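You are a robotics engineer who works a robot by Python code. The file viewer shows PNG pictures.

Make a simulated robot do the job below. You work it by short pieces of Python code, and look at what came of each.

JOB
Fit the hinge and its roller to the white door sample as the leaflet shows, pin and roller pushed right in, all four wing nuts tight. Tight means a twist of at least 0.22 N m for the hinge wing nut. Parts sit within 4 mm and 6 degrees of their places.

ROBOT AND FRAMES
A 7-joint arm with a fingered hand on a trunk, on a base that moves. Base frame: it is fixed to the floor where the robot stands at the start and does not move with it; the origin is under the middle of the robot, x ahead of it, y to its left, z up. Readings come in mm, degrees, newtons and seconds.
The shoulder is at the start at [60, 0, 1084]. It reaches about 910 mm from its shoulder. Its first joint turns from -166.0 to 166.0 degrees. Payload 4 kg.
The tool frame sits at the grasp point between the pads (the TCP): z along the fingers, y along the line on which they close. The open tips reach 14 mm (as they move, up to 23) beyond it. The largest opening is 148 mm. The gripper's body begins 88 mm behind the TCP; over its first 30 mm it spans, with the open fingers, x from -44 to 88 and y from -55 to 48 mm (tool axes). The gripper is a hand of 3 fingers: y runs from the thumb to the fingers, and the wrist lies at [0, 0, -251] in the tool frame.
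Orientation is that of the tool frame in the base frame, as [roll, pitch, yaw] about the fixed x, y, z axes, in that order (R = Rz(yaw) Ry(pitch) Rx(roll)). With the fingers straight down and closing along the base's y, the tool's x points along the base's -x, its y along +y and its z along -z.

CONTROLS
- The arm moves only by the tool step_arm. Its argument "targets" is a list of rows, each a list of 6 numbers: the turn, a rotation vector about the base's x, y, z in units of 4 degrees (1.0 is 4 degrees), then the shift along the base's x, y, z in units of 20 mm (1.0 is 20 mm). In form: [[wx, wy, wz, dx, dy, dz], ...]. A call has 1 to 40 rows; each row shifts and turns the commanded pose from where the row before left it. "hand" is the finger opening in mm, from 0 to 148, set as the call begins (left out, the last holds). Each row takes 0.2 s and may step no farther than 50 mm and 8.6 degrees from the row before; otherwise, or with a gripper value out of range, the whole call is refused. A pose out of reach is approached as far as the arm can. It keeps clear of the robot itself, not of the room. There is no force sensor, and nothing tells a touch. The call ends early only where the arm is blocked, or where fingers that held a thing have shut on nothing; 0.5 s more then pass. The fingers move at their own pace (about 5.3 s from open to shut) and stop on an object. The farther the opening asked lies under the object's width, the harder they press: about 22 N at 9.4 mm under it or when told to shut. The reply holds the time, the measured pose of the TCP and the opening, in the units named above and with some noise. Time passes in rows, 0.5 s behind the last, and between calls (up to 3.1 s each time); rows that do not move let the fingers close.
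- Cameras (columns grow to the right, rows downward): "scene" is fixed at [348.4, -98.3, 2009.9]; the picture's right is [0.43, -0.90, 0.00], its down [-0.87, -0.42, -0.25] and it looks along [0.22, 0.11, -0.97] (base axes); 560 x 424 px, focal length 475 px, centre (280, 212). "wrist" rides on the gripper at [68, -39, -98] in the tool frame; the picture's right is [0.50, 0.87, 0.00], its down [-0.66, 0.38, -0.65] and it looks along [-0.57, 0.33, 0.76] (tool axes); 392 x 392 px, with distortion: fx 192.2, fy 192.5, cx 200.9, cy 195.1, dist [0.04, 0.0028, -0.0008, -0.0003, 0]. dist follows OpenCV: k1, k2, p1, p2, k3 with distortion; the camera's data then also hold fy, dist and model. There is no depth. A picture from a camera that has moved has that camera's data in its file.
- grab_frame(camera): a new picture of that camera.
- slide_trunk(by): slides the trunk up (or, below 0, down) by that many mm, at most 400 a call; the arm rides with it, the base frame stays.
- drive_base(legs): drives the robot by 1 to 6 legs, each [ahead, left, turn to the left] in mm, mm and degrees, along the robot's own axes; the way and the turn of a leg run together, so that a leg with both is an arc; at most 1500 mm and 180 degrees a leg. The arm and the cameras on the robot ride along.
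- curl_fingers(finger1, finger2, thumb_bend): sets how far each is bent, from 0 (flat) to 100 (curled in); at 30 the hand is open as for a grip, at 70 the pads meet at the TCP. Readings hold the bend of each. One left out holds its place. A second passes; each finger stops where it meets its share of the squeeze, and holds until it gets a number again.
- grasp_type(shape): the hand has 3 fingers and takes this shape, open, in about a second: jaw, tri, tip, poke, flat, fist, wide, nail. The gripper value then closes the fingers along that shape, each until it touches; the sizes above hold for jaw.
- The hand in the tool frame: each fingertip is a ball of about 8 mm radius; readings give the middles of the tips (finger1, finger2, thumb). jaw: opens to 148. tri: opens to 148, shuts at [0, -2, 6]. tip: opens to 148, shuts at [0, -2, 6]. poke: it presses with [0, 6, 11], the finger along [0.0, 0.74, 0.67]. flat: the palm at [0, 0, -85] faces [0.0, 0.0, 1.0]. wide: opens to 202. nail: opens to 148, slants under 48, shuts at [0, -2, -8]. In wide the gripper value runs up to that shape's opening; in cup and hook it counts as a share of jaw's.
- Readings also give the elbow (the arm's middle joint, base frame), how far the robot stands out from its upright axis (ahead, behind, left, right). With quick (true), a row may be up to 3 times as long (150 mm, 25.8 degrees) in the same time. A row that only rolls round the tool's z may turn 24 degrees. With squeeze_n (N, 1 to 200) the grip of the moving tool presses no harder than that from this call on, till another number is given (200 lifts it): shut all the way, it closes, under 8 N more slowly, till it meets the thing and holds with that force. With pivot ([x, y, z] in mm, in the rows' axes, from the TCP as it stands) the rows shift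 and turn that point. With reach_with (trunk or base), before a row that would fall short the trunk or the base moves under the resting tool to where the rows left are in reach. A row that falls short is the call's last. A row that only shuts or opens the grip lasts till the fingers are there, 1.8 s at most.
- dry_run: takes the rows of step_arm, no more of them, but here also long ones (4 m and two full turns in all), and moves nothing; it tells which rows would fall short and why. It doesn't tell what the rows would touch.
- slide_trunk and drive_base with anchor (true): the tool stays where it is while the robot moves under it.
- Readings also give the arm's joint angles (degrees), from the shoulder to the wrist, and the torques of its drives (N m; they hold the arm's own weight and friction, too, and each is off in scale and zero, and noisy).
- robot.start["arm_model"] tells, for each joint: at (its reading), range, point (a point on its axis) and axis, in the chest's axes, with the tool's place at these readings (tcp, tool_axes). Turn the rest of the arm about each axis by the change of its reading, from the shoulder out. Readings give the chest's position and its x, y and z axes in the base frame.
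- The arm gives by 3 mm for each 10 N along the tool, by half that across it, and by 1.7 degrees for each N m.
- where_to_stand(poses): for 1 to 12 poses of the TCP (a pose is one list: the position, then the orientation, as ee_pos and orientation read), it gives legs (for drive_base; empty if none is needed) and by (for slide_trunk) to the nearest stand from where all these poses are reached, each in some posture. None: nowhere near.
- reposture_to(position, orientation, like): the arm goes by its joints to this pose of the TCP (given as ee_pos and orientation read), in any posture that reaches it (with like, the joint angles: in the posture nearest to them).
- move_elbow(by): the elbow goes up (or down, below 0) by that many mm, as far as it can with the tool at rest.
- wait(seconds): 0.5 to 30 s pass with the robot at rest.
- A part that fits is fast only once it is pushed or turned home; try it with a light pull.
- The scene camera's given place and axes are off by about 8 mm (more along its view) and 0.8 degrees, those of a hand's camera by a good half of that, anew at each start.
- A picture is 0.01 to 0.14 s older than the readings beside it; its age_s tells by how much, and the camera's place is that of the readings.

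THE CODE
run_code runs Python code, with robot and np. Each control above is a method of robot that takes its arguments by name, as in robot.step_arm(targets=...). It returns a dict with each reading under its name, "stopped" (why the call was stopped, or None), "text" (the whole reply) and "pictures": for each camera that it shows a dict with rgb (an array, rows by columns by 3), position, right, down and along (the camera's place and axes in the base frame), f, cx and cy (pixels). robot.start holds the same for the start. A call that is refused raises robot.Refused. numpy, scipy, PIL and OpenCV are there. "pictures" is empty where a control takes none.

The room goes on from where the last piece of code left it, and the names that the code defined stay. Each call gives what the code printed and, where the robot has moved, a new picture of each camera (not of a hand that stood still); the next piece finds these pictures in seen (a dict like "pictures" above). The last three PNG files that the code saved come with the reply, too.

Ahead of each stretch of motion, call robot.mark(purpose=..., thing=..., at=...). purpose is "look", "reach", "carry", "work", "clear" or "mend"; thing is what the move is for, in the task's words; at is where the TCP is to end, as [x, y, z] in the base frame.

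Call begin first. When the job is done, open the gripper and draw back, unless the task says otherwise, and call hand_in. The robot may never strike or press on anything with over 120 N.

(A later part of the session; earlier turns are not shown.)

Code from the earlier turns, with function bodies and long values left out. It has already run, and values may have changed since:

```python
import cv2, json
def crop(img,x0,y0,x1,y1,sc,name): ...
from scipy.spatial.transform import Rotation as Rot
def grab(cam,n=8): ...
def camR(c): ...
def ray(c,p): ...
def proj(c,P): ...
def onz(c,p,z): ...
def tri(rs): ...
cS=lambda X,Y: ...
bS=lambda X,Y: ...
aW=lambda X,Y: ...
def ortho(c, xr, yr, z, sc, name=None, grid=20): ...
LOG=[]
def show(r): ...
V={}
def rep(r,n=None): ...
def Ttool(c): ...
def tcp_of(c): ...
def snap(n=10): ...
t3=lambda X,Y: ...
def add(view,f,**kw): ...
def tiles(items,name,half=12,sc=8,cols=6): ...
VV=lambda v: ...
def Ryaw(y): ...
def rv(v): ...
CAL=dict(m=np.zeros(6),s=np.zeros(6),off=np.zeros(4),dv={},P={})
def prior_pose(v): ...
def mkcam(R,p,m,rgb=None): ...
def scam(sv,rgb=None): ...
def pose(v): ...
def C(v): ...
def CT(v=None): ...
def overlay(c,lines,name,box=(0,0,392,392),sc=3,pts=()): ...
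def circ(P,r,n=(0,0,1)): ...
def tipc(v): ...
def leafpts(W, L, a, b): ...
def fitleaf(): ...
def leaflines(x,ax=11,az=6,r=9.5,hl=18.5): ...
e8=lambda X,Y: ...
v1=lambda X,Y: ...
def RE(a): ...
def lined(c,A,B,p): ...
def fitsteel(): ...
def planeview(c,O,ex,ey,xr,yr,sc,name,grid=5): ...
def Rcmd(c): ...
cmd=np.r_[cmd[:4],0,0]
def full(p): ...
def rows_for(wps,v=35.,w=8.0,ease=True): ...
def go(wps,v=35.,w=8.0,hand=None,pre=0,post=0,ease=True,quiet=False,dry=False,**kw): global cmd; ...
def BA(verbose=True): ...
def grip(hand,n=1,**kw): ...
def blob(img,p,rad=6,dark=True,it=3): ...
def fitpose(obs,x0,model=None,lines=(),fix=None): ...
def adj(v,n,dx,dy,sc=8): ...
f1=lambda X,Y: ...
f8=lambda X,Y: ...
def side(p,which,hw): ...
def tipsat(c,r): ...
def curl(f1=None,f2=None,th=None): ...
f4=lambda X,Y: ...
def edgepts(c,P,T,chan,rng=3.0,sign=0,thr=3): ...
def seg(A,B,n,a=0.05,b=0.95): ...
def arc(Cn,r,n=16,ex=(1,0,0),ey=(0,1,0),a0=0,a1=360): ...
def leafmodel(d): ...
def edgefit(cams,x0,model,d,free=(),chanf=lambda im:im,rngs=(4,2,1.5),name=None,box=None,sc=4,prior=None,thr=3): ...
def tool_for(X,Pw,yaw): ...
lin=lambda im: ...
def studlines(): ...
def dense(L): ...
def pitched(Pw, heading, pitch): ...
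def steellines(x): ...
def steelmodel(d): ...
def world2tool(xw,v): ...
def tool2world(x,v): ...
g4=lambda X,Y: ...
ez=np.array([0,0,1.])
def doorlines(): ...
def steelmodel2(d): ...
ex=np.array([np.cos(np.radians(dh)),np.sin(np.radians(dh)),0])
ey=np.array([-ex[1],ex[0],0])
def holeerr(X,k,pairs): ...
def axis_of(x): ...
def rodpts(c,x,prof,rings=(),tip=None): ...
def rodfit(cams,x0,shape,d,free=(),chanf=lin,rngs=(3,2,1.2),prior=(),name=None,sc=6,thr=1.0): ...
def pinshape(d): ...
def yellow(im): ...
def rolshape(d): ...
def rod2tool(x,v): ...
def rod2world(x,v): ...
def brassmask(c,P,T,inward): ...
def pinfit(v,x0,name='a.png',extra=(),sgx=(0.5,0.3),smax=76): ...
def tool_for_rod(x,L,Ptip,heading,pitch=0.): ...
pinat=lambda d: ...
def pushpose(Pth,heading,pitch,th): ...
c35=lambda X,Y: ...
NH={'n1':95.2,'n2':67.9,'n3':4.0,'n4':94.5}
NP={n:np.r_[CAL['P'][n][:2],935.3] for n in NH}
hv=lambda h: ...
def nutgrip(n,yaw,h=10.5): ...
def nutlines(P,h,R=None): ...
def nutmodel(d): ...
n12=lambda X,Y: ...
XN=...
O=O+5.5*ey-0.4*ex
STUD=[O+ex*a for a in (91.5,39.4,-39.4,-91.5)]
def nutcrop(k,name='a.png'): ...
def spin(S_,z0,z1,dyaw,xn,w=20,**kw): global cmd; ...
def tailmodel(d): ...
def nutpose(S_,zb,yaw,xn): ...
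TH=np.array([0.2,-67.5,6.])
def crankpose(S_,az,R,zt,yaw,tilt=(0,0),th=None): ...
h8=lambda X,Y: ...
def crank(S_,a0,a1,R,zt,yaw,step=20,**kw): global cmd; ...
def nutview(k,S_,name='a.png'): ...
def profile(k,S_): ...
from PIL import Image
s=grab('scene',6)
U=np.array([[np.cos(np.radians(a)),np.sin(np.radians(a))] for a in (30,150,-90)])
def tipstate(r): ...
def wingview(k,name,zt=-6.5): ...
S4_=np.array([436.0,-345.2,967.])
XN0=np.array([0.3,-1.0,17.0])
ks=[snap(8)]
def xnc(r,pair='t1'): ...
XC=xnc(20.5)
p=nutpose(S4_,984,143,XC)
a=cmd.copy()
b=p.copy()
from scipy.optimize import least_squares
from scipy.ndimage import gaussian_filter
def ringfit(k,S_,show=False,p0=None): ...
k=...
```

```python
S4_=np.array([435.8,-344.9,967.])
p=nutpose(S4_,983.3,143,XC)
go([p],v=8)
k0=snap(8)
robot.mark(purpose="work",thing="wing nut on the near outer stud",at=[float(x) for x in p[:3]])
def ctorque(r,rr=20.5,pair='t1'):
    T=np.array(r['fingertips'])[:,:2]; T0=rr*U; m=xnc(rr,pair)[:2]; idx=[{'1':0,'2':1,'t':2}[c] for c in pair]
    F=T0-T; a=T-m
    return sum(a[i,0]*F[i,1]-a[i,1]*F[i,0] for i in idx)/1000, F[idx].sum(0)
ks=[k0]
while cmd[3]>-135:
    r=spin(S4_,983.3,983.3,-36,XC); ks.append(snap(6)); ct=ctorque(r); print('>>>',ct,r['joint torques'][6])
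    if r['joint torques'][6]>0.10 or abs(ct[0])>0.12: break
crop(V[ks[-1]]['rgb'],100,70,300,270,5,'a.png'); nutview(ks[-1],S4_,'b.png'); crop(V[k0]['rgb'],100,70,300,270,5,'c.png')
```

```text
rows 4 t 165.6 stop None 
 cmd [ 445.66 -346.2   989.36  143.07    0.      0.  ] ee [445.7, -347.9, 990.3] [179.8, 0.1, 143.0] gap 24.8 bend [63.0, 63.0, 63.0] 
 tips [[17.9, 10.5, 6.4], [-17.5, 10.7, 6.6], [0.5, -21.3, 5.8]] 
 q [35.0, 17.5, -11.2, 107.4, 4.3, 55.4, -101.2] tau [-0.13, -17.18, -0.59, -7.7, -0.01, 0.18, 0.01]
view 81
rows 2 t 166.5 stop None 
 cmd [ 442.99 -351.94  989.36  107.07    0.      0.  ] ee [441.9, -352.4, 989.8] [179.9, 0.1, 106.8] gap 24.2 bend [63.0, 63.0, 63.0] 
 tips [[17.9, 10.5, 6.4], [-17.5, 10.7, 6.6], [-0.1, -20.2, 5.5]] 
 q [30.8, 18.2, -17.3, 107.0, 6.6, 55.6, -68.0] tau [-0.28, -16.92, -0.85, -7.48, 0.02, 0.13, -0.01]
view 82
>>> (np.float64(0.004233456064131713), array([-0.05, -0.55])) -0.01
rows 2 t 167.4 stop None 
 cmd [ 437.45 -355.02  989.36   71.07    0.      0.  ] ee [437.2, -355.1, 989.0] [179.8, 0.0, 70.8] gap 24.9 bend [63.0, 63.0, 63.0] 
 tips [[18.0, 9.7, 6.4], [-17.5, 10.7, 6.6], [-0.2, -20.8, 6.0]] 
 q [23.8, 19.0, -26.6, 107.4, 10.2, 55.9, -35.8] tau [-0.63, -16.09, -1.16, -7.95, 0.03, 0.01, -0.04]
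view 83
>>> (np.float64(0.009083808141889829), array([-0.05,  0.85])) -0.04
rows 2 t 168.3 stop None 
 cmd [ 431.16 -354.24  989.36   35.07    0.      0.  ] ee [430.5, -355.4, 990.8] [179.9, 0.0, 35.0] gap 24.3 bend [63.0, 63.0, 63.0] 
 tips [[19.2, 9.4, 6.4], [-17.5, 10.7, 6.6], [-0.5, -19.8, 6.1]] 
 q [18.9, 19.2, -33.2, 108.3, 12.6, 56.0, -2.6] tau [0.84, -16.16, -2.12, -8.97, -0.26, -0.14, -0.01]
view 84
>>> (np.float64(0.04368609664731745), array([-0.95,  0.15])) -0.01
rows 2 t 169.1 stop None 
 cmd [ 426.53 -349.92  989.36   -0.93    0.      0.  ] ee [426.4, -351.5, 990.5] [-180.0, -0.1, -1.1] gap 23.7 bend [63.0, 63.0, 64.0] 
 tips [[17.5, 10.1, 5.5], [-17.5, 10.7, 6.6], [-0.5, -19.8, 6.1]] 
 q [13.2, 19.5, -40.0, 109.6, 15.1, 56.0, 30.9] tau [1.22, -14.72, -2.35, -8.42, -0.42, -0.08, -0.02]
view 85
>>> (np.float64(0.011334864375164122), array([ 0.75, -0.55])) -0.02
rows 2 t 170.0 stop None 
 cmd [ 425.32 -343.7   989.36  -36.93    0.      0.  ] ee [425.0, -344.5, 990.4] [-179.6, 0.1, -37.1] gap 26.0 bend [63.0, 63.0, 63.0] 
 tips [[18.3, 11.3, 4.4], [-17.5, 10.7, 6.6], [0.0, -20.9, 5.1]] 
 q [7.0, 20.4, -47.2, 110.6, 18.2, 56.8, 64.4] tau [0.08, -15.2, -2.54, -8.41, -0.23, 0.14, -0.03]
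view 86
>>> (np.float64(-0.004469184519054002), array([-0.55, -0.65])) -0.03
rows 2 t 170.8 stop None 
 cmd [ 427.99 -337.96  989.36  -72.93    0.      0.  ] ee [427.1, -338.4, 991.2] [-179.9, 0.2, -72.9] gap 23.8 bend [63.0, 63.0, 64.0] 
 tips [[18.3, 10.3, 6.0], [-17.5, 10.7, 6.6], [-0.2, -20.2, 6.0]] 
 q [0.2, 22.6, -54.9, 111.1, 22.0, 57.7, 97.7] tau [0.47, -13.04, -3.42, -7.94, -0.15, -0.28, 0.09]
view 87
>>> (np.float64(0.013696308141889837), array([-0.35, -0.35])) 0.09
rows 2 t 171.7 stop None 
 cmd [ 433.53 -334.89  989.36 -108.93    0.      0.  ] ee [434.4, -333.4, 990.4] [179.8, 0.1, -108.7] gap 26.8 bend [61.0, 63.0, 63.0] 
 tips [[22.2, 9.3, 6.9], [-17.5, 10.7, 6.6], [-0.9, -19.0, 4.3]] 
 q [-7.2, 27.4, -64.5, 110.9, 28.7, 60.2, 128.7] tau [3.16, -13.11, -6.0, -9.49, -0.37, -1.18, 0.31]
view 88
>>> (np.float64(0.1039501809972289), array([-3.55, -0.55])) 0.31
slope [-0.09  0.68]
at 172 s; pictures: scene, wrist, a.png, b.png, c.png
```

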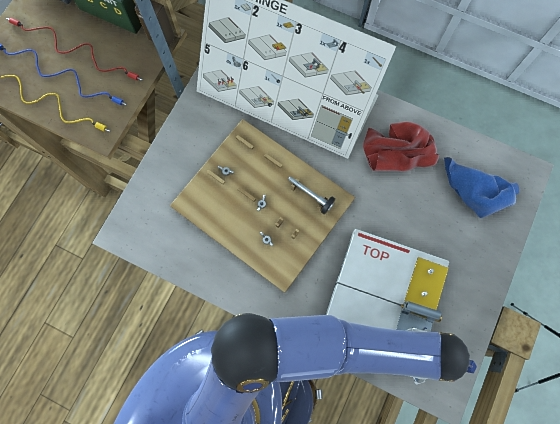

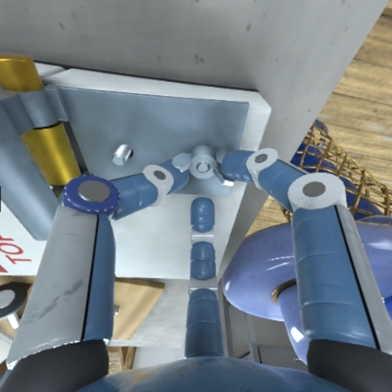

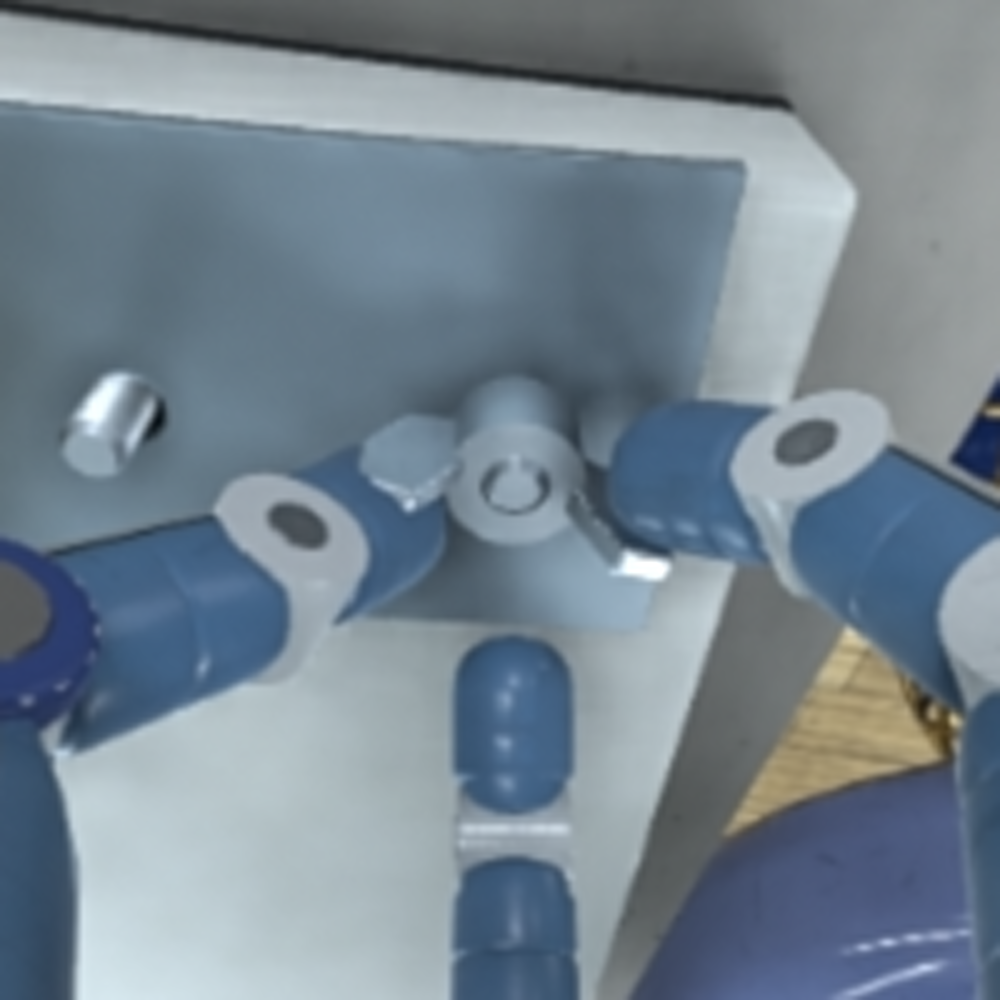

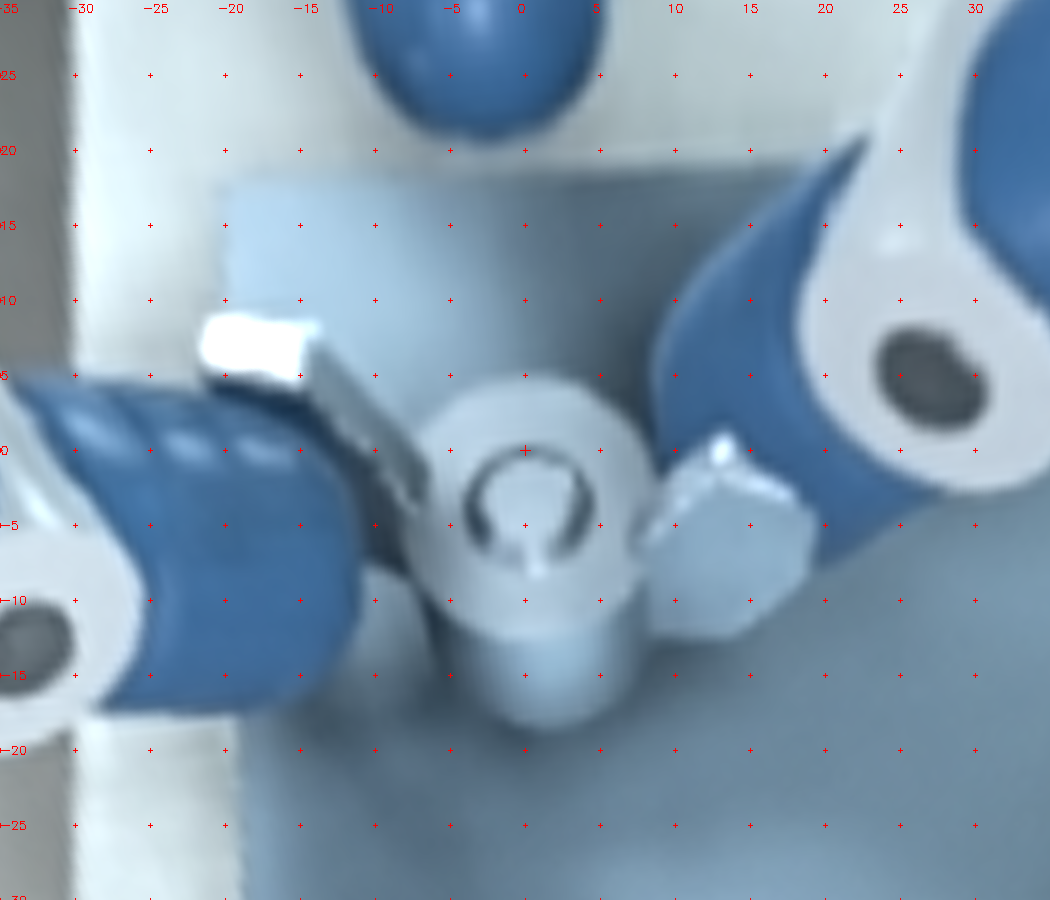

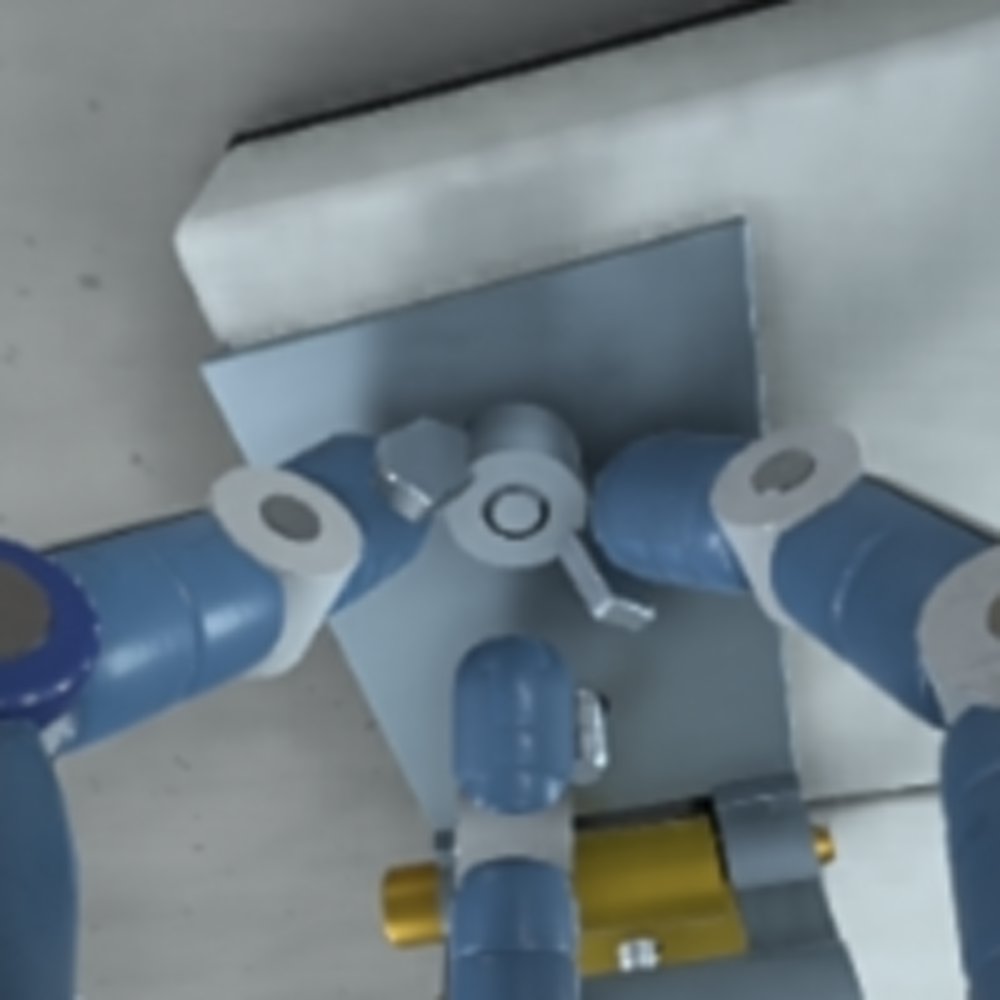

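```python
AM=robot.start['arm_model']; print(AM)
```

```text
{'at': [22.55, -11.73, -21.54, 101.21, -4.28, 89.71, -133.67], 'range': [[-164.0, 164.0], [-84.0, 118.0], [-147.0, 147.0], [2.0, 147.0], [-164.0, 164.0], [-115.0, 115.0], [-172.0, 172.0]], 'point': [[60.0, 0.0, -161.7], [60.0, 0.0, 0.2], [41.1, 7.8, 99.1], [22.4, 1.1, 336.7], [95.5, -72.5, 372.6], [254.6, -224.3, 371.5], [254.6, -224.3, 301.5]], 'axis': [[0.0, 0.0, -1.0], [0.3835, 0.9235, 0.0], [-0.1877, 0.0779, 0.9791], [0.6888, 0.7211, 0.0747], [0.7234, -0.6904, -0.0049], [0.6904, 0.7234, 0.0001], [0.0001, 0.0, -1.0]], 'slides': [False, False, False, False, False, False, False], 'tcp': [254.6, -224.3, 120.8], 'tool_axes': [[-1.0, -0.0001, -0.0001], [-0.0001, 1.0, 0.0], [0.0001, 0.0, -1.0]]}
at 172 s; pictures: none, as the robot has not moved
```

```python
def fk(q):
    R=np.eye(3); t=np.zeros(3); A=[];P=[];Rs=[]
    for i in range(7):
        a=R@np.array(AM['axis'][i]); p=R@np.array(AM['point'][i])+t; A.append(a);P.append(p)
        Ri=Rot.from_rotvec(a*np.radians(q[i]-AM['at'][i])).as_matrix(); R=Ri@R; t=Ri@(t-p)+p; Rs.append(R)
    return np.array(A),np.array(P),R@np.array(AM['tcp'])+t,R@np.array(AM['tool_axes']).T,Rs
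def gravreg(q):
    A,P,T,Rt,Rs=fk(q); Y=np.zeros((7,21))
    for j in range(7):
        for l in range(j,7): Y[j,3*l:3*l+3]=np.cross(ez,A[j])@Rs[l]
    return Y
free=[i for i,r in enumerate(LOG) if i in (0,1,2,3,4,5,8,9,12,13,16,17,28,39,40,45,46,47,53,61,62,63,65,66,67,68,74)]
for i in range(78,len(LOG)): print(i,LOG[i]['time'],LOG[i]['finger_gap'],end=' | ')
```

```text
78 138.8 29.1 | 79 140.3 15.9 | 80 142.0 15.1 | 81 143.1 15.2 | 82 144.2 14.5 | 83 146.1 14.4 | 84 147.2 14.7 | 85 149.2 45.1 | 86 151.6 45.5 | 87 153.9 13.0 | 88 154.8 12.9 | 89 155.8 12.1 | 90 156.7 12.1 | 91 157.7 12.1 | 92 158.5 12.0 | 93 159.3 12.0 | 94 161.3 24.8 | 95 164.4 24.8 | 96 165.6 24.8 | 97 166.5 24.2 | 98 167.4 24.9 | 99 168.3 24.3 | 100 169.1 23.7 | 101 170.0 26.0 | 102 170.8 23.8 | 103 171.7 26.8 |
at 172 s; pictures: none, as the robot has not moved
```

```python
free+= [78,85,86,94,95,96]
Y=np.concatenate([np.c_[gravreg(LOG[i]['joint angles']),np.eye(7)] for i in free]); y=np.concatenate([LOG[i]['joint torques'] for i in free])
sig=np.array([.5,.6,.3,.3,.08,.08,.03]); Wt=np.tile(1/sig,len(free))
GP=np.linalg.lstsq(np.r_[Y*Wt[:,None],np.diag(np.r_[np.ones(12)*.02,np.ones(9)*3,np.ones(7)*.5])],np.r_[y*Wt,np.zeros(28)],rcond=None)[0]
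print((Y@GP-y).reshape(-1,7).std(0), GP[-7:])
def wrench(r,xt):
    q=r['joint angles']; A,P,T,Rt,Rs=fk(q); X=T+Rt@np.array(xt,float)
    te=np.array(r['joint torques'])-np.c_[gravreg(q),np.eye(7)]@GP
    J=np.c_[np.cross(A,(X-P)/1000),A]
    H=np.r_[J/sig[:,None],np.diag([1/40,1/40,1/40,1/.06,1/.06,1/3])]
    w=np.linalg.lstsq(H,np.r_[te/sig,np.zeros(6)],rcond=None)[0]
    return w   # force and moment that the hand puts on the thing (base axes); Mz<0 is clockwise
for i in list(range(79,85))+list(range(87,94)): print(i,wrench(LOG[i],[0,0,6]))
for i in range(96,104): print(i,wrench(LOG[i],XC))
for i in (51,52,59,60): print(i,wrench(LOG[i],[0,-10,6]))
for i in (75,76,77): print(i,wrench(LOG[i],TH))
im=[np.asarray(Image.fromarray(np.uint8(np.clip(planeview(C(k),S4_+ez*26,ex,ey,(-30,30),(-30,30),8,None,10),0,255)))) for k in (85,86,87,88)]
Image.fromarray(np.vstack([np.hstack(im[:2]),np.hstack(im[2:])])).save('a.png')
s2=grab('scene',6); Image.fromarray(np.uint8(np.clip(np.hstack([cv2.resize(np.float32(x['rgb'][210:380,300:470]),None,fx=4,fy=4,interpolation=cv2.INTER_CUBIC) for x in (s,s2)]),0,255))).save('b.png')
```

```text
[0.41 0.69 0.17 0.55 0.06 0.05 0.02] [-0.24  1.45  0.02  0.3  -0.06 -0.06 -0.02]
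79 [-1.73 -1.72  2.94  0.   -0.   -0.01]
80 [-1.8   0.4   2.83 -0.02  0.01 -0.03]
81 [-1.24  0.63  2.65 -0.01 -0.    0.04]
82 [-1.91 -0.58  7.58  0.01 -0.01 -0.05]
83 [-1.6   0.68 11.3   0.    0.02 -0.01]
84 [-2.48  0.22 14.67 -0.01  0.05 -0.02]
87 [-0.4   0.79 -0.02  0.01  0.   -0.01]
88 [-1.16 -0.77 -9.18  0.   -0.01 -0.03]
89 [  2.36   1.52 -11.1    0.01  -0.01  -0.05]
90 [ 3.41  0.75 -9.77  0.03 -0.01 -0.08]
91 [-0.3  -3.24 -9.67  0.01  0.02 -0.05]
92 [-0.92 -2.86 -8.78  0.    0.02 -0.01]
93 [-2.53 -5.44 -8.91  0.02  0.03 -0.06]
96 [-0.67  0.41  0.08 -0.   -0.01 -0.03]
97 [-0.44  0.33 -0.84 -0.   -0.01 -0.01]
98 [ 0.11 -0.03 -0.7  -0.    0.    0.02]
99 [-0.87 -1.51  2.    0.    0.01 -0.01]
100 [-1.62 -1.52  0.56  0.    0.02  0.01]
101 [-1.42 -0.1   2.48 -0.    0.02  0.02]
102 [-0.74 -1.63 -1.06  0.01  0.01 -0.1 ]
103 [-1.07 -5.4   2.27  0.02  0.01 -0.31]
51 [-0.17  5.92 -1.71  0.02 -0.03 -0.04]
52 [-0.63 11.84 -5.73  0.03 -0.05 -0.11]
59 [ 0.4   8.06 -1.38  0.01 -0.02 -0.01]
60 [ 1.94 17.4  -5.99  0.03 -0.05  0.02]
75 [ 1.98  0.09  0.95  0.02 -0.   -0.02]
76 [-1.96 -0.75 -0.41 -0.   -0.02  0.07]
77 [-2.11 -1.46 -0.7   0.   -0.01  0.08]
at 172 s; pictures: a.png, b.png
```

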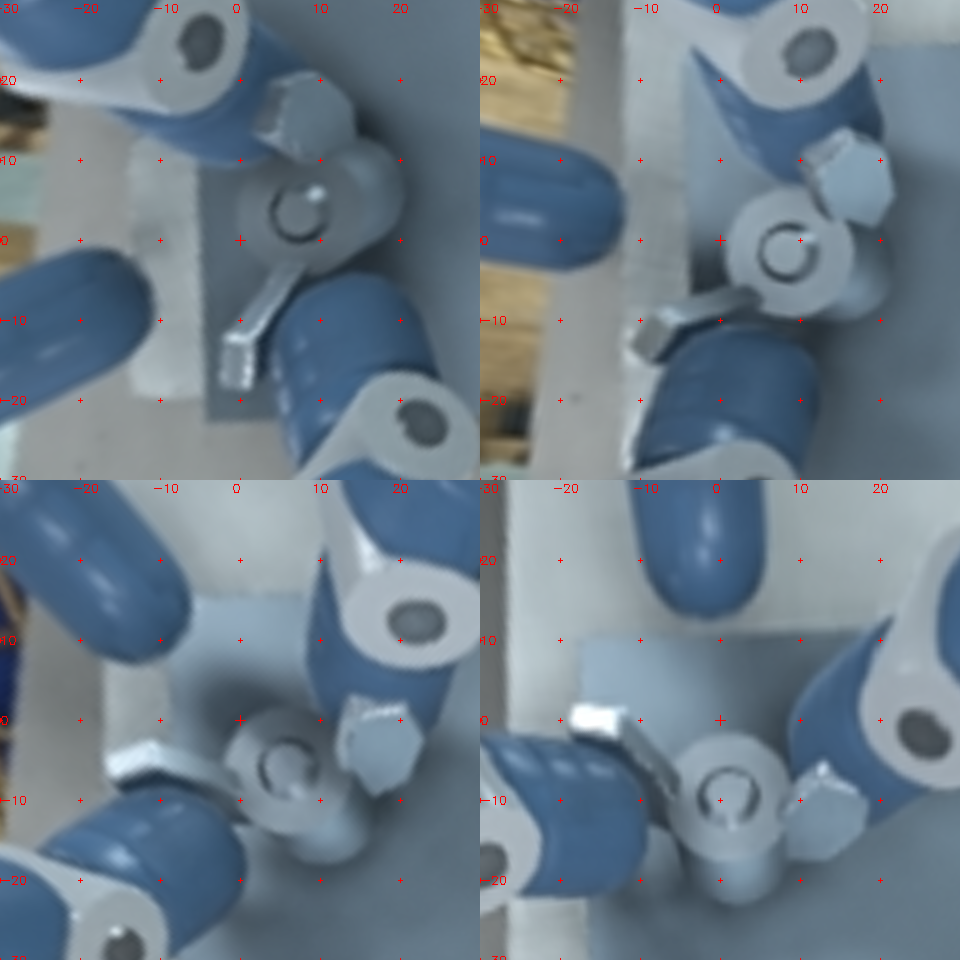

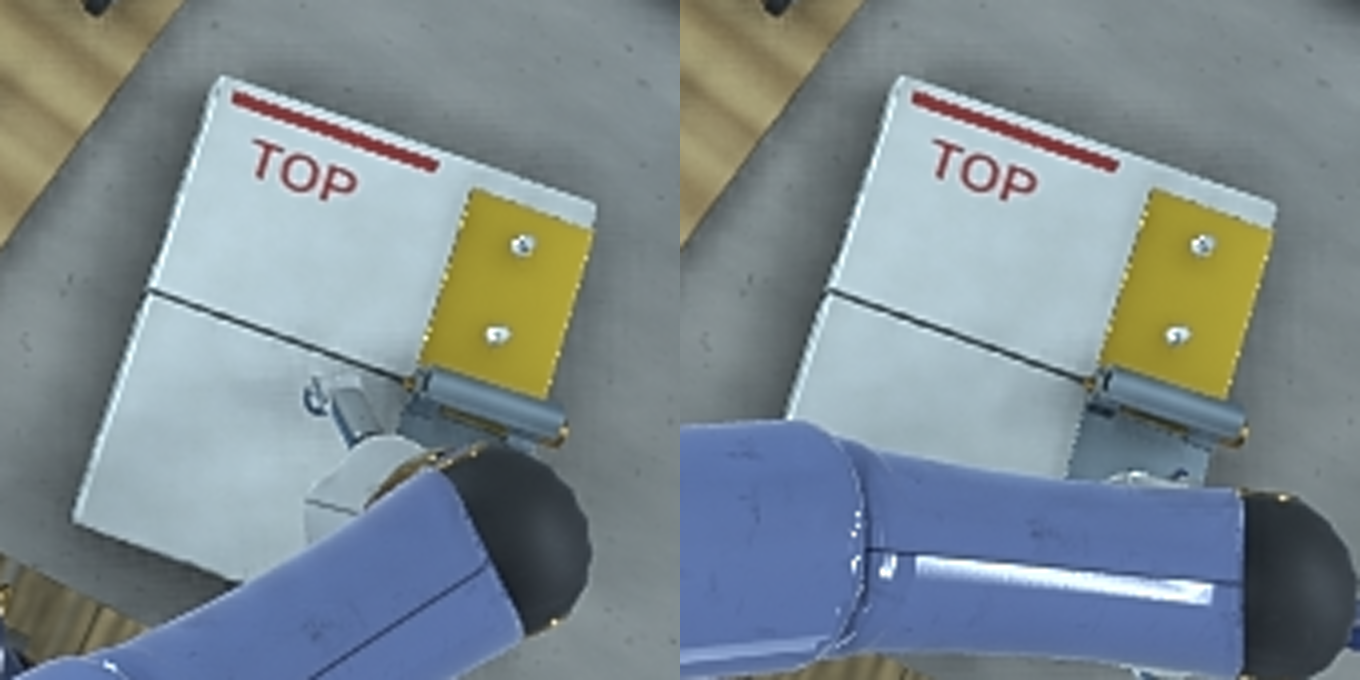

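```python
r=spin(S4_+np.array([0.2,1.0,0]),983.3,983.3,-12,XC); k=snap(6); print(wrench(r,XC))
def wv(k,S_,sc=8): return np.uint8(np.clip(planeview(C(k),S_+ez*26,ex,ey,(-30,30),(-30,30),sc,None,10),0,255))
Image.fromarray(np.hstack([wv(88,S4_,10),wv(k,S4_,10)])).save('a.png')
```

```text
rows 1 t 172.4 stop None 
 cmd [ 435.87 -333.71  989.36 -120.93    0.      0.  ] ee [436.6, -331.7, 991.3] [179.9, -0.2, -120.2] gap 24.4 bend [61.0, 63.0, 64.0] 
 tips [[23.5, 10.0, 6.5], [-17.5, 10.7, 6.6], [0.7, -19.0, 6.2]] 
 q [-9.2, 29.3, -67.1, 110.6, 30.8, 61.1, 138.9] tau [4.14, -12.27, -5.78, -6.76, -0.82, -1.03, 0.4]
view 89
[-3.34 -5.66 -4.25  0.02  0.   -0.39]
at 172 s; pictures: scene, wrist, a.png
```

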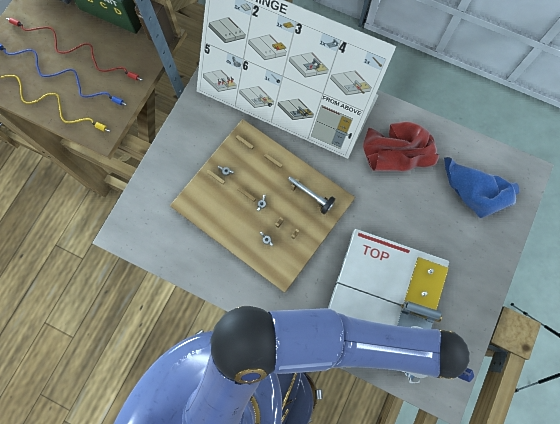

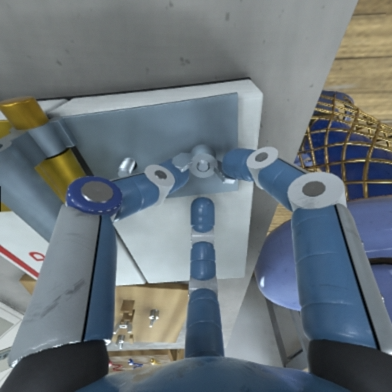

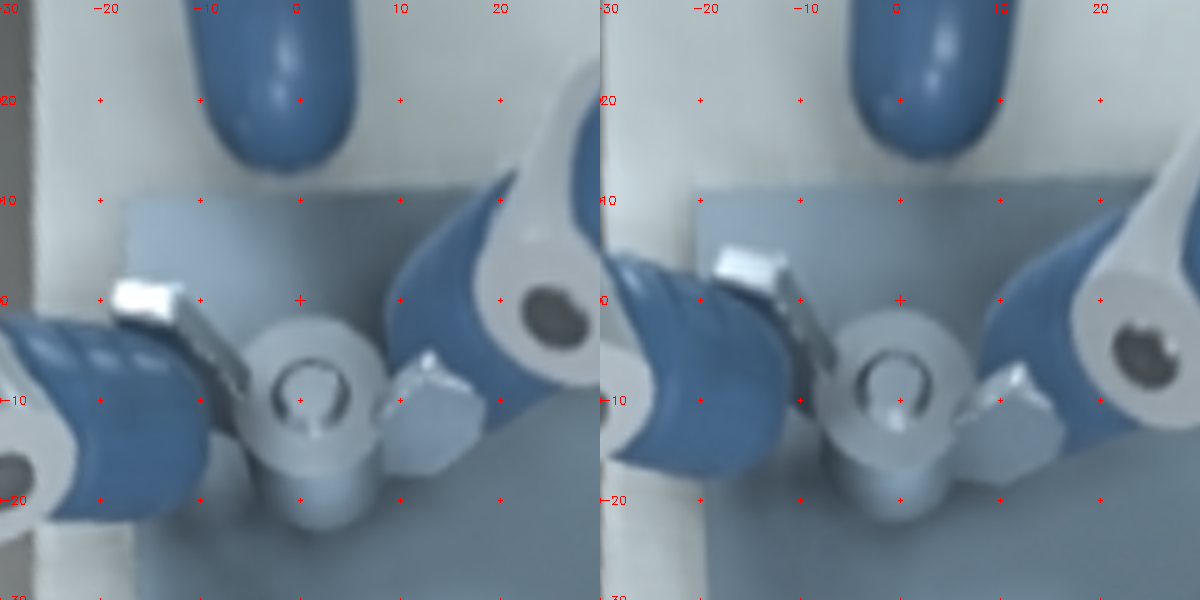

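```python
for i in range(62,76): print(i,LOG[i]['time'],LOG[i]['cmd'])
print(NP,NH)
a=nutpose(S4_,984,-100,XC); b=nutpose(S4_,1012,-92,XC)
g=nutgrip('n2',NH['n2']) if 'n2' in NP else None; print(g)
h=g.copy(); h[2]+=32
robot.mark(purpose="clear",thing="wing nut on the near outer stud",at=[float(x) for x in b[:3]])
go([a,b],v=10,w=10,quick=True,hand=28)
k=snap(6); Image.fromarray(np.hstack([wv(89,S4_,10),wv(k,S4_,10)])).save('a.png')
robot.mark(purpose="reach",thing="second wing nut",at=[float(x) for x in g[:3]])
go([[438,-300,1045,-70,0,0],[505,-60,1030,40,0,0],h],v=40,w=16,quick=True)
k=snap(8); crop(V[k]['rgb'],100,70,300,270,5,'b.png')
```

```text
62 102.2 [532.57 -32.47 977.86  95.27   0.     0.  ]
63 103.3 [533.56 -32.45 951.86  95.27   0.     0.  ]
64 105.0 [533.56 -32.45 951.86  95.27   0.     0.  ]
65 105.9 [533.56 -32.45 966.86  95.27   0.     0.  ]
66 110.1 [ 435.69 -342.05 1016.06  215.07    0.      0.  ]
67 111.4 [ 435.69 -342.05  997.06  215.07    0.      0.  ]
68 113.2 [ 438.78 -344.59  997.86   95.07    0.      0.  ]
69 115.7 [ 435.42 -342.64  996.36 -120.93    0.      0.  ]
70 116.7 [ 435.42 -342.64  999.86 -120.93    0.      0.  ]
71 117.7 [ 435.42 -342.64  993.36 -120.93    0.      0.  ]
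72 118.6 [ 435.42 -342.64  990.36 -120.93    0.      0.  ]
73 119.6 [ 436.22 -342.01  989.56 -140.93    0.      0.  ]
74 126.6 [ 436.77 -296.04  993.56  185.52    0.      0.  ]
75 129.3 [ 434.51 -259.56  993.56  185.52    0.      0.  ]
{'n1': array([532.88, -32.41, 935.3 ]), 'n2': array([532.67,  32.06, 935.3 ]), 'n3': array([604.55,  79.77, 935.3 ]), 'n4': array([641.44, 192.43, 935.3 ])} {'n1': 95.2, 'n2': 67.9, 'n3': 4.0, 'n4': 94.5}
[532.36  32.   951.86  67.97   0.     0.  ]
rows 6 t 174.1 stop None 
 cmd [ 430.68 -335.9  1018.06  -91.93    0.      0.  ] ee [431.2, -335.0, 1018.8] [-179.9, 0.0, -92.3] gap 27.0 bend [63.0, 63.0, 62.0] 
 tips [[17.8, 11.2, 6.3], [-18.4, 10.2, 6.0], [0.4, -22.0, 5.8]] 
 q [-6.8, 22.4, -63.0, 108.8, 22.6, 62.5, 117.0] tau [0.57, -12.23, -2.46, -8.56, 0.17, 0.02, -0.03]
view 90
rows 14 t 177.4 stop None 
 cmd [532.36  32.   983.86  67.97   0.     0.  ] ee [533.1, 31.2, 984.7] [179.9, 0.2, 68.0] gap 28.0 bend [62.0, 63.0, 62.0] 
 tips [[19.6, 10.7, 5.5], [-18.4, 10.2, 6.0], [0.4, -22.0, 5.8]] 
 q [-37.0, 15.8, -28.6, 113.2, 9.2, 53.3, 25.8] tau [0.17, -14.89, -0.94, -7.96, 0.21, -0.04, -0.04]
view 91
at 177 s; pictures: scene, wrist, a.png, b.png
```

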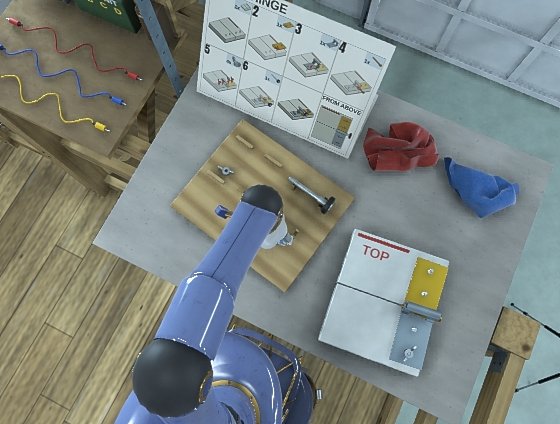

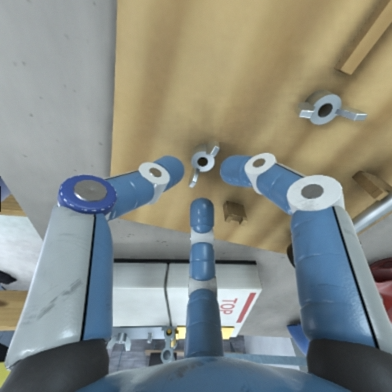

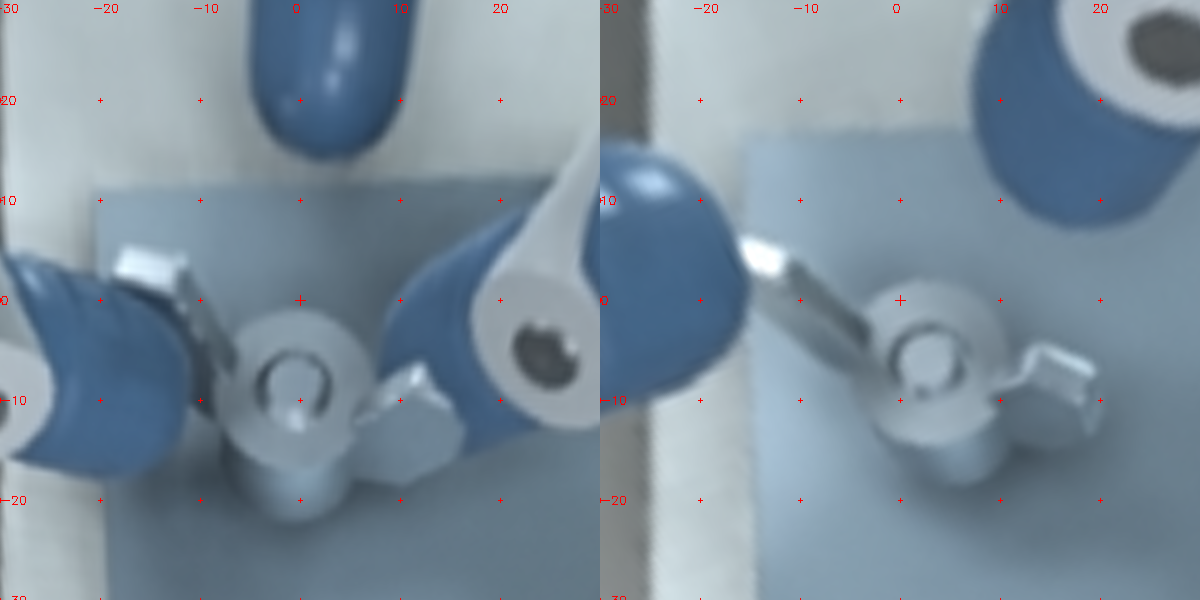

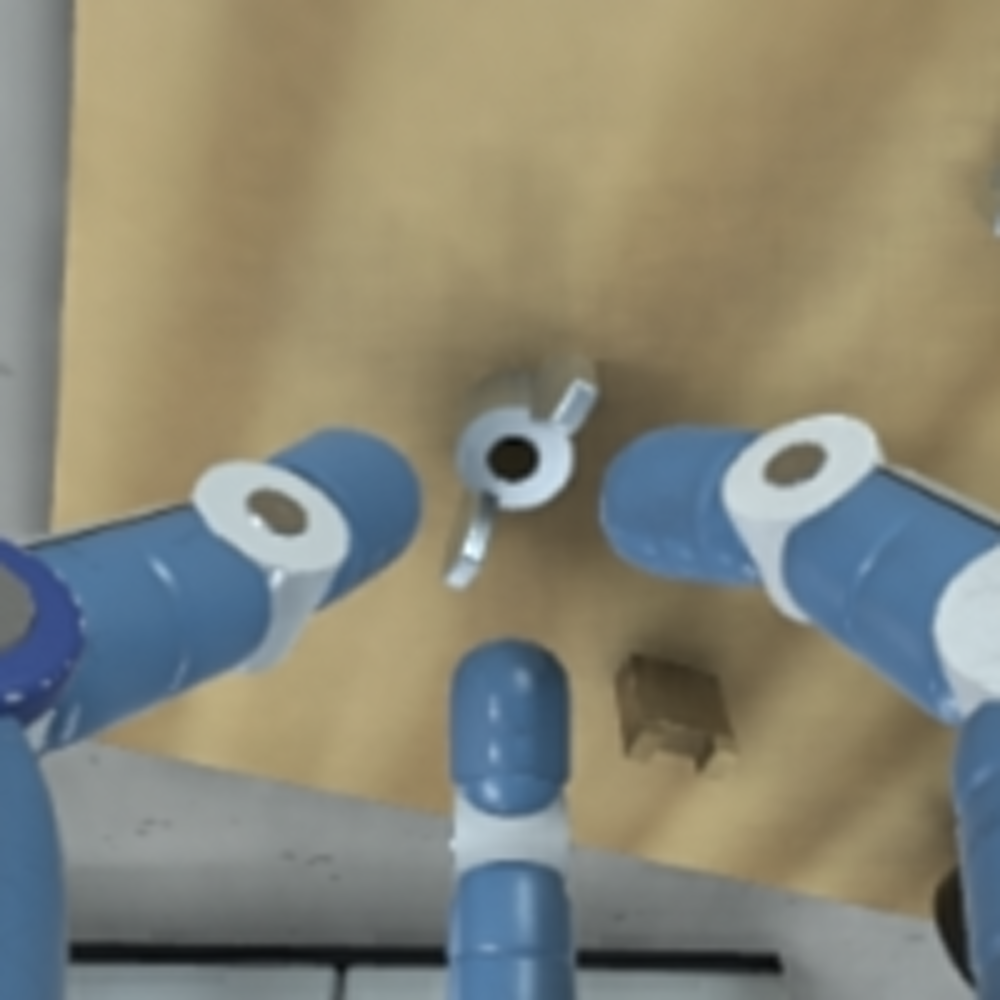

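```python
b=blob(V[91]['rgb'],[202.3,161.3],8); print(b,onz(C(91),b,935.3+12.5))
b3=blob(V[91]['rgb'],[326,110],11); print(b3,onz(C(91),b3,935.3+12.5))
s3=grab('scene',10); sc3=scam(CAL['s'],s3['rgb'])
planeview(sc3,O+ez*17,ex,ey,(-130,130),(-60,60),5,'a.png',10)
planeview(C(91),NP['n2']+ez*22.5,np.array([1.,0,0]),np.array([0,1.,0]),(-30,110),(-30,80),8,'b.png',10)
```

```text
[202.02 161.26] [533.18  31.83 947.8 ]
[324.67 109.68] [606.38  79.95 947.8 ]
at 177 s; pictures: a.png, b.png
```

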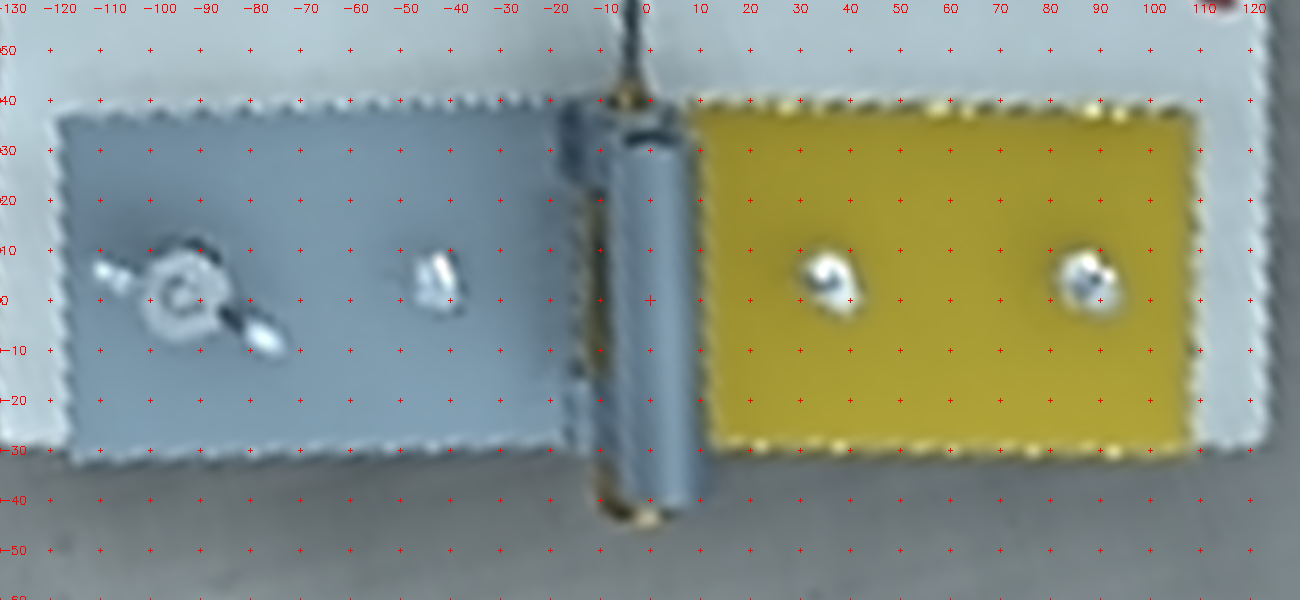

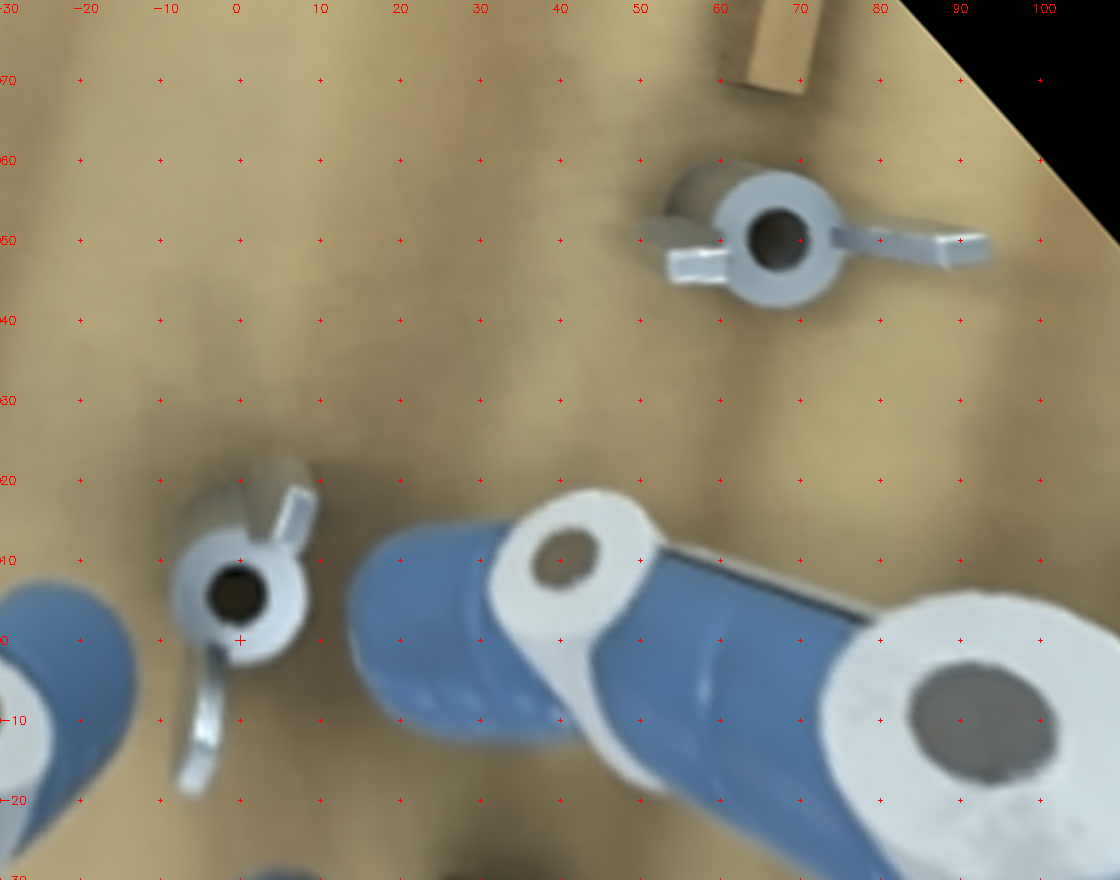

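```python
NP['n2']=np.array([533.0,31.9,935.3]); NH['n2']=68.5
NP['n3']=np.array([605.5,79.9,935.3])
g=nutgrip('n2',NH['n2'],10.2)
go([g],v=10)
grip(0,squeeze_n=8)
k1=snap(8); print(blob(V[k1]['rgb'],[200.5,186],9))
S1_=STUD[0]+np.array([-1.2,-0.3,0])
hov=nutpose(S1_,999,200,XN)
robot.mark(purpose="carry",thing="second wing nut to the far outer stud",at=[float(x) for x in nutpose(S1_,973,185.45,XN)[:3]])
if LOG[-1]['finger_gap']>9:
    a=cmd.copy(); a[2]+=25
    go([a,[545,-10,1015,85,0,0],[605,-270,1030,185,0,0],hov],v=35,w=14,quick=True)
    k=snap(10); crop(V[k]['rgb'],130,110,270,250,7,'a.png'); print(blob(V[k]['rgb'],[200.5,186],9)); nutview(k,S1_,'b.png')
```

```text
rows 4 t 178.6 stop None 
 cmd [532.69  31.85 951.56  68.57   0.     0.  ] ee [532.2, 31.3, 953.1] [-179.9, 0.0, 68.3] gap 28.0 bend [62.0, 63.0, 62.0] 
 tips [[19.6, 10.7, 5.5], [-18.9, 10.6, 6.2], [0.4, -22.0, 5.8]] 
 q [-35.5, 18.9, -27.3, 115.4, 11.5, 48.3, 23.3] tau [-0.83, -16.12, -0.98, -7.48, 0.0, -0.07, 0.0]
rows 1 t 180.1 stop None 
 cmd [532.69  31.85 951.56  68.57   0.     0.  ] ee [531.9, 31.6, 953.0] [-179.9, 0.1, 68.3] gap 12.7 bend [67.0, 67.0, 66.0] 
 tips [[11.4, 7.5, 6.4], [-10.4, 7.0, 5.3], [0.1, -15.3, 5.3]] 
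 q [-35.6, 18.9, -27.3, 115.5, 11.4, 48.3, 23.4] tau [-0.04, -15.12, -1.02, -8.07, 0.13, -0.01, -0.02]
view 92
[200.6  186.56]
rows 15 t 183.6 stop None 
 cmd [ 617.58 -325.11 1016.36  200.07    0.      0.  ] ee [614.3, -327.0, 1016.8] [179.8, 0.4, -159.8] gap 12.2 bend [67.0, 67.0, 67.0] 
 tips [[12.1, 7.1, 6.0], [-11.1, 6.2, 6.3], [0.0, -15.7, 8.0]] 
 q [21.8, 36.6, -14.3, 72.4, 9.3, 72.0, -146.4] tau [-0.49, -24.11, -1.23, -9.27, 0.09, -0.03, 0.01]
view 93
[199.18 184.99]
slope [0.44 0.44]
at 184 s; pictures: scene, wrist, a.png, b.png
```

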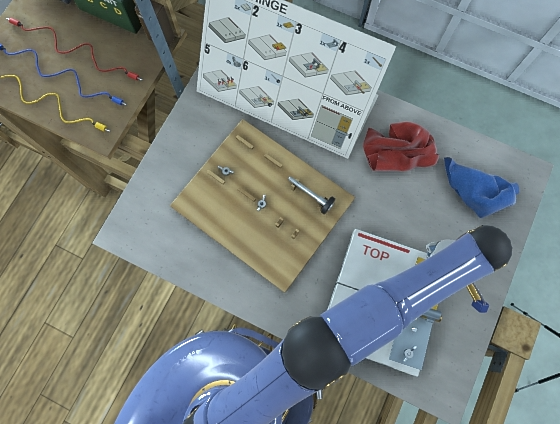

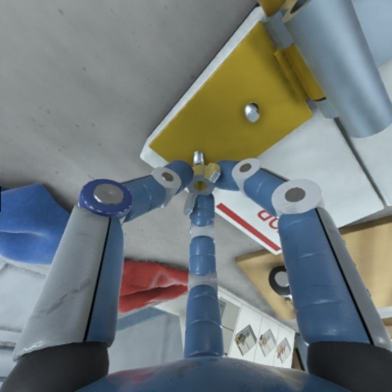

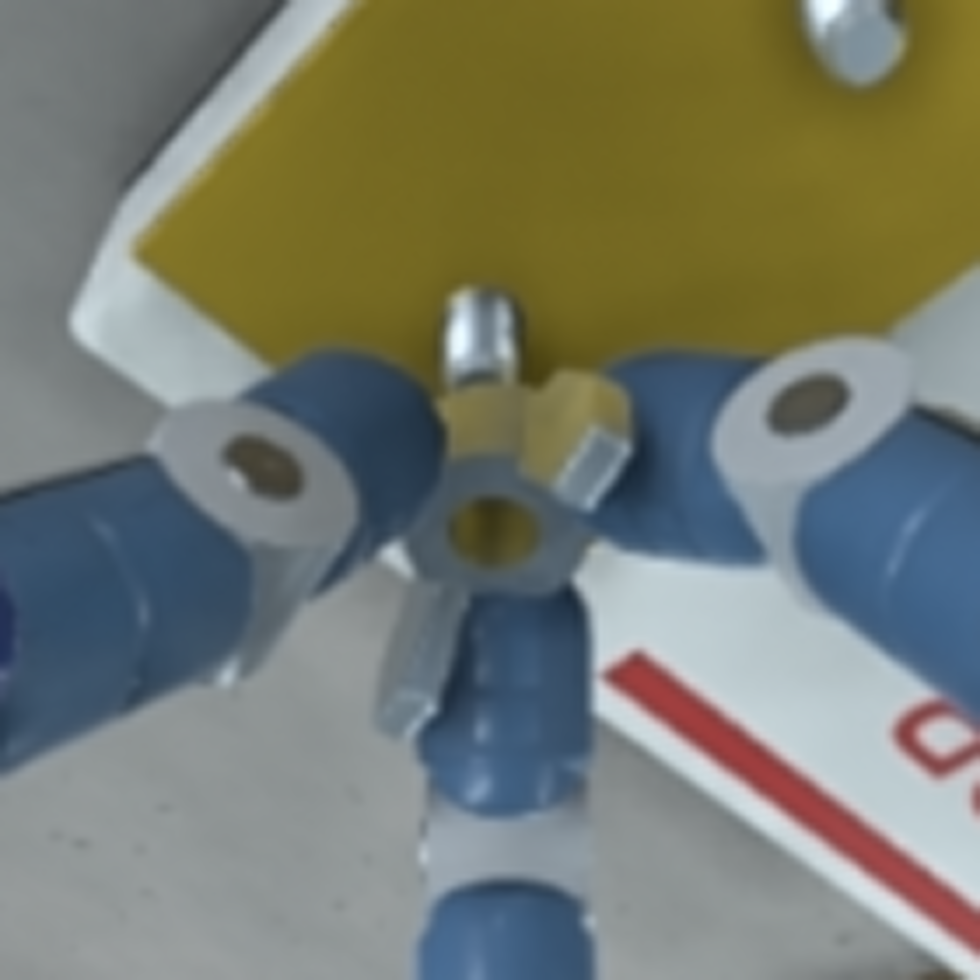

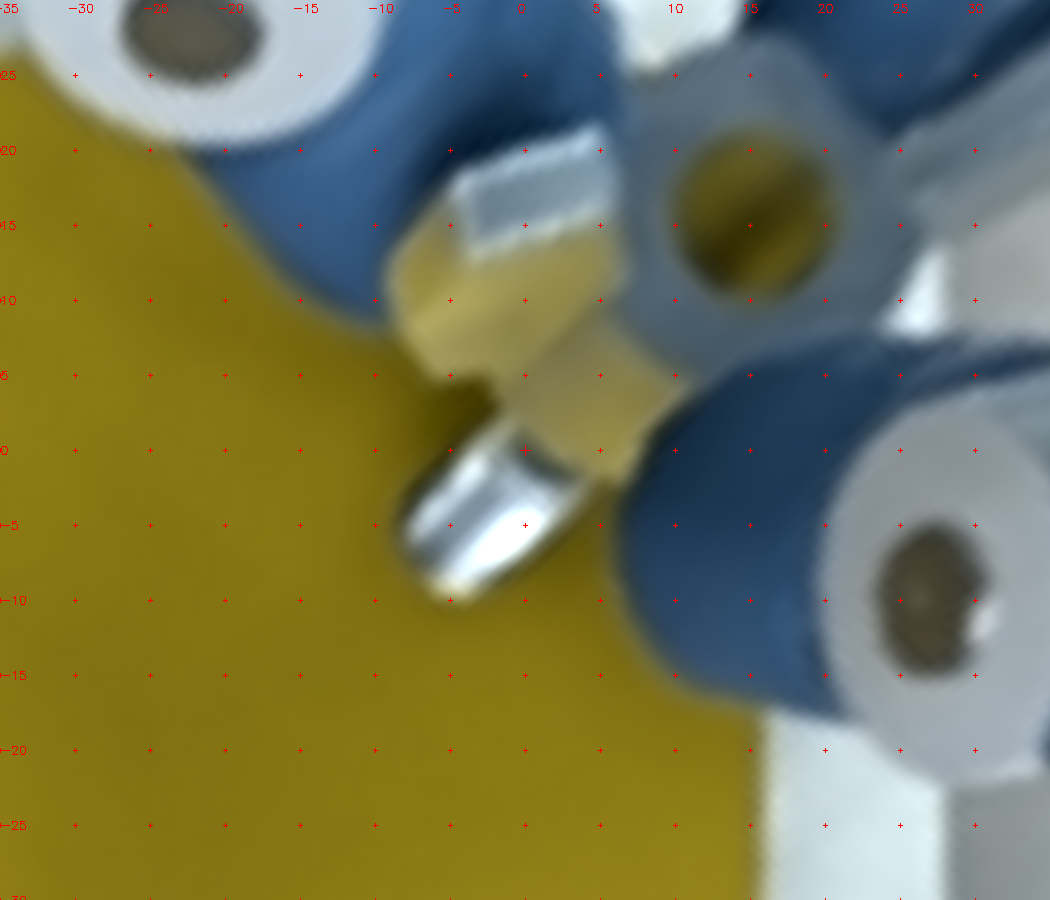

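```python
kk=[k for k in V if 'cmd' in V[k] and abs(V[k]['cmd'][2]-1016.06)<.01]; print(kk)
def tv(k,z,sc=12):
    c=dict(CT(k)); c['rgb']=(c['rgb']-10)*1.5
    return np.uint8(np.clip(planeview(c,np.array([0,0,z]),np.array([1.,0,0]),np.array([0,-1.,0]),(-25,30),(-15,25),sc,None,5),0,255))
Image.fromarray(np.vstack([np.hstack([tv(kk[0],-5),tv(93,-5)]),np.hstack([tv(kk[0],5),tv(93,5)])])).save('a.png')
planeview(C(93),S1_+ez*17,ex,ey,(-70,20),(-20,20),15,'b.png',5)
planeview(C(93),S1_+ez*4.2,ex,ey,(-70,30),(-40,40),12,'c.png',5)
```

```text
[53]
at 184 s; pictures: a.png, b.png, c.png
```

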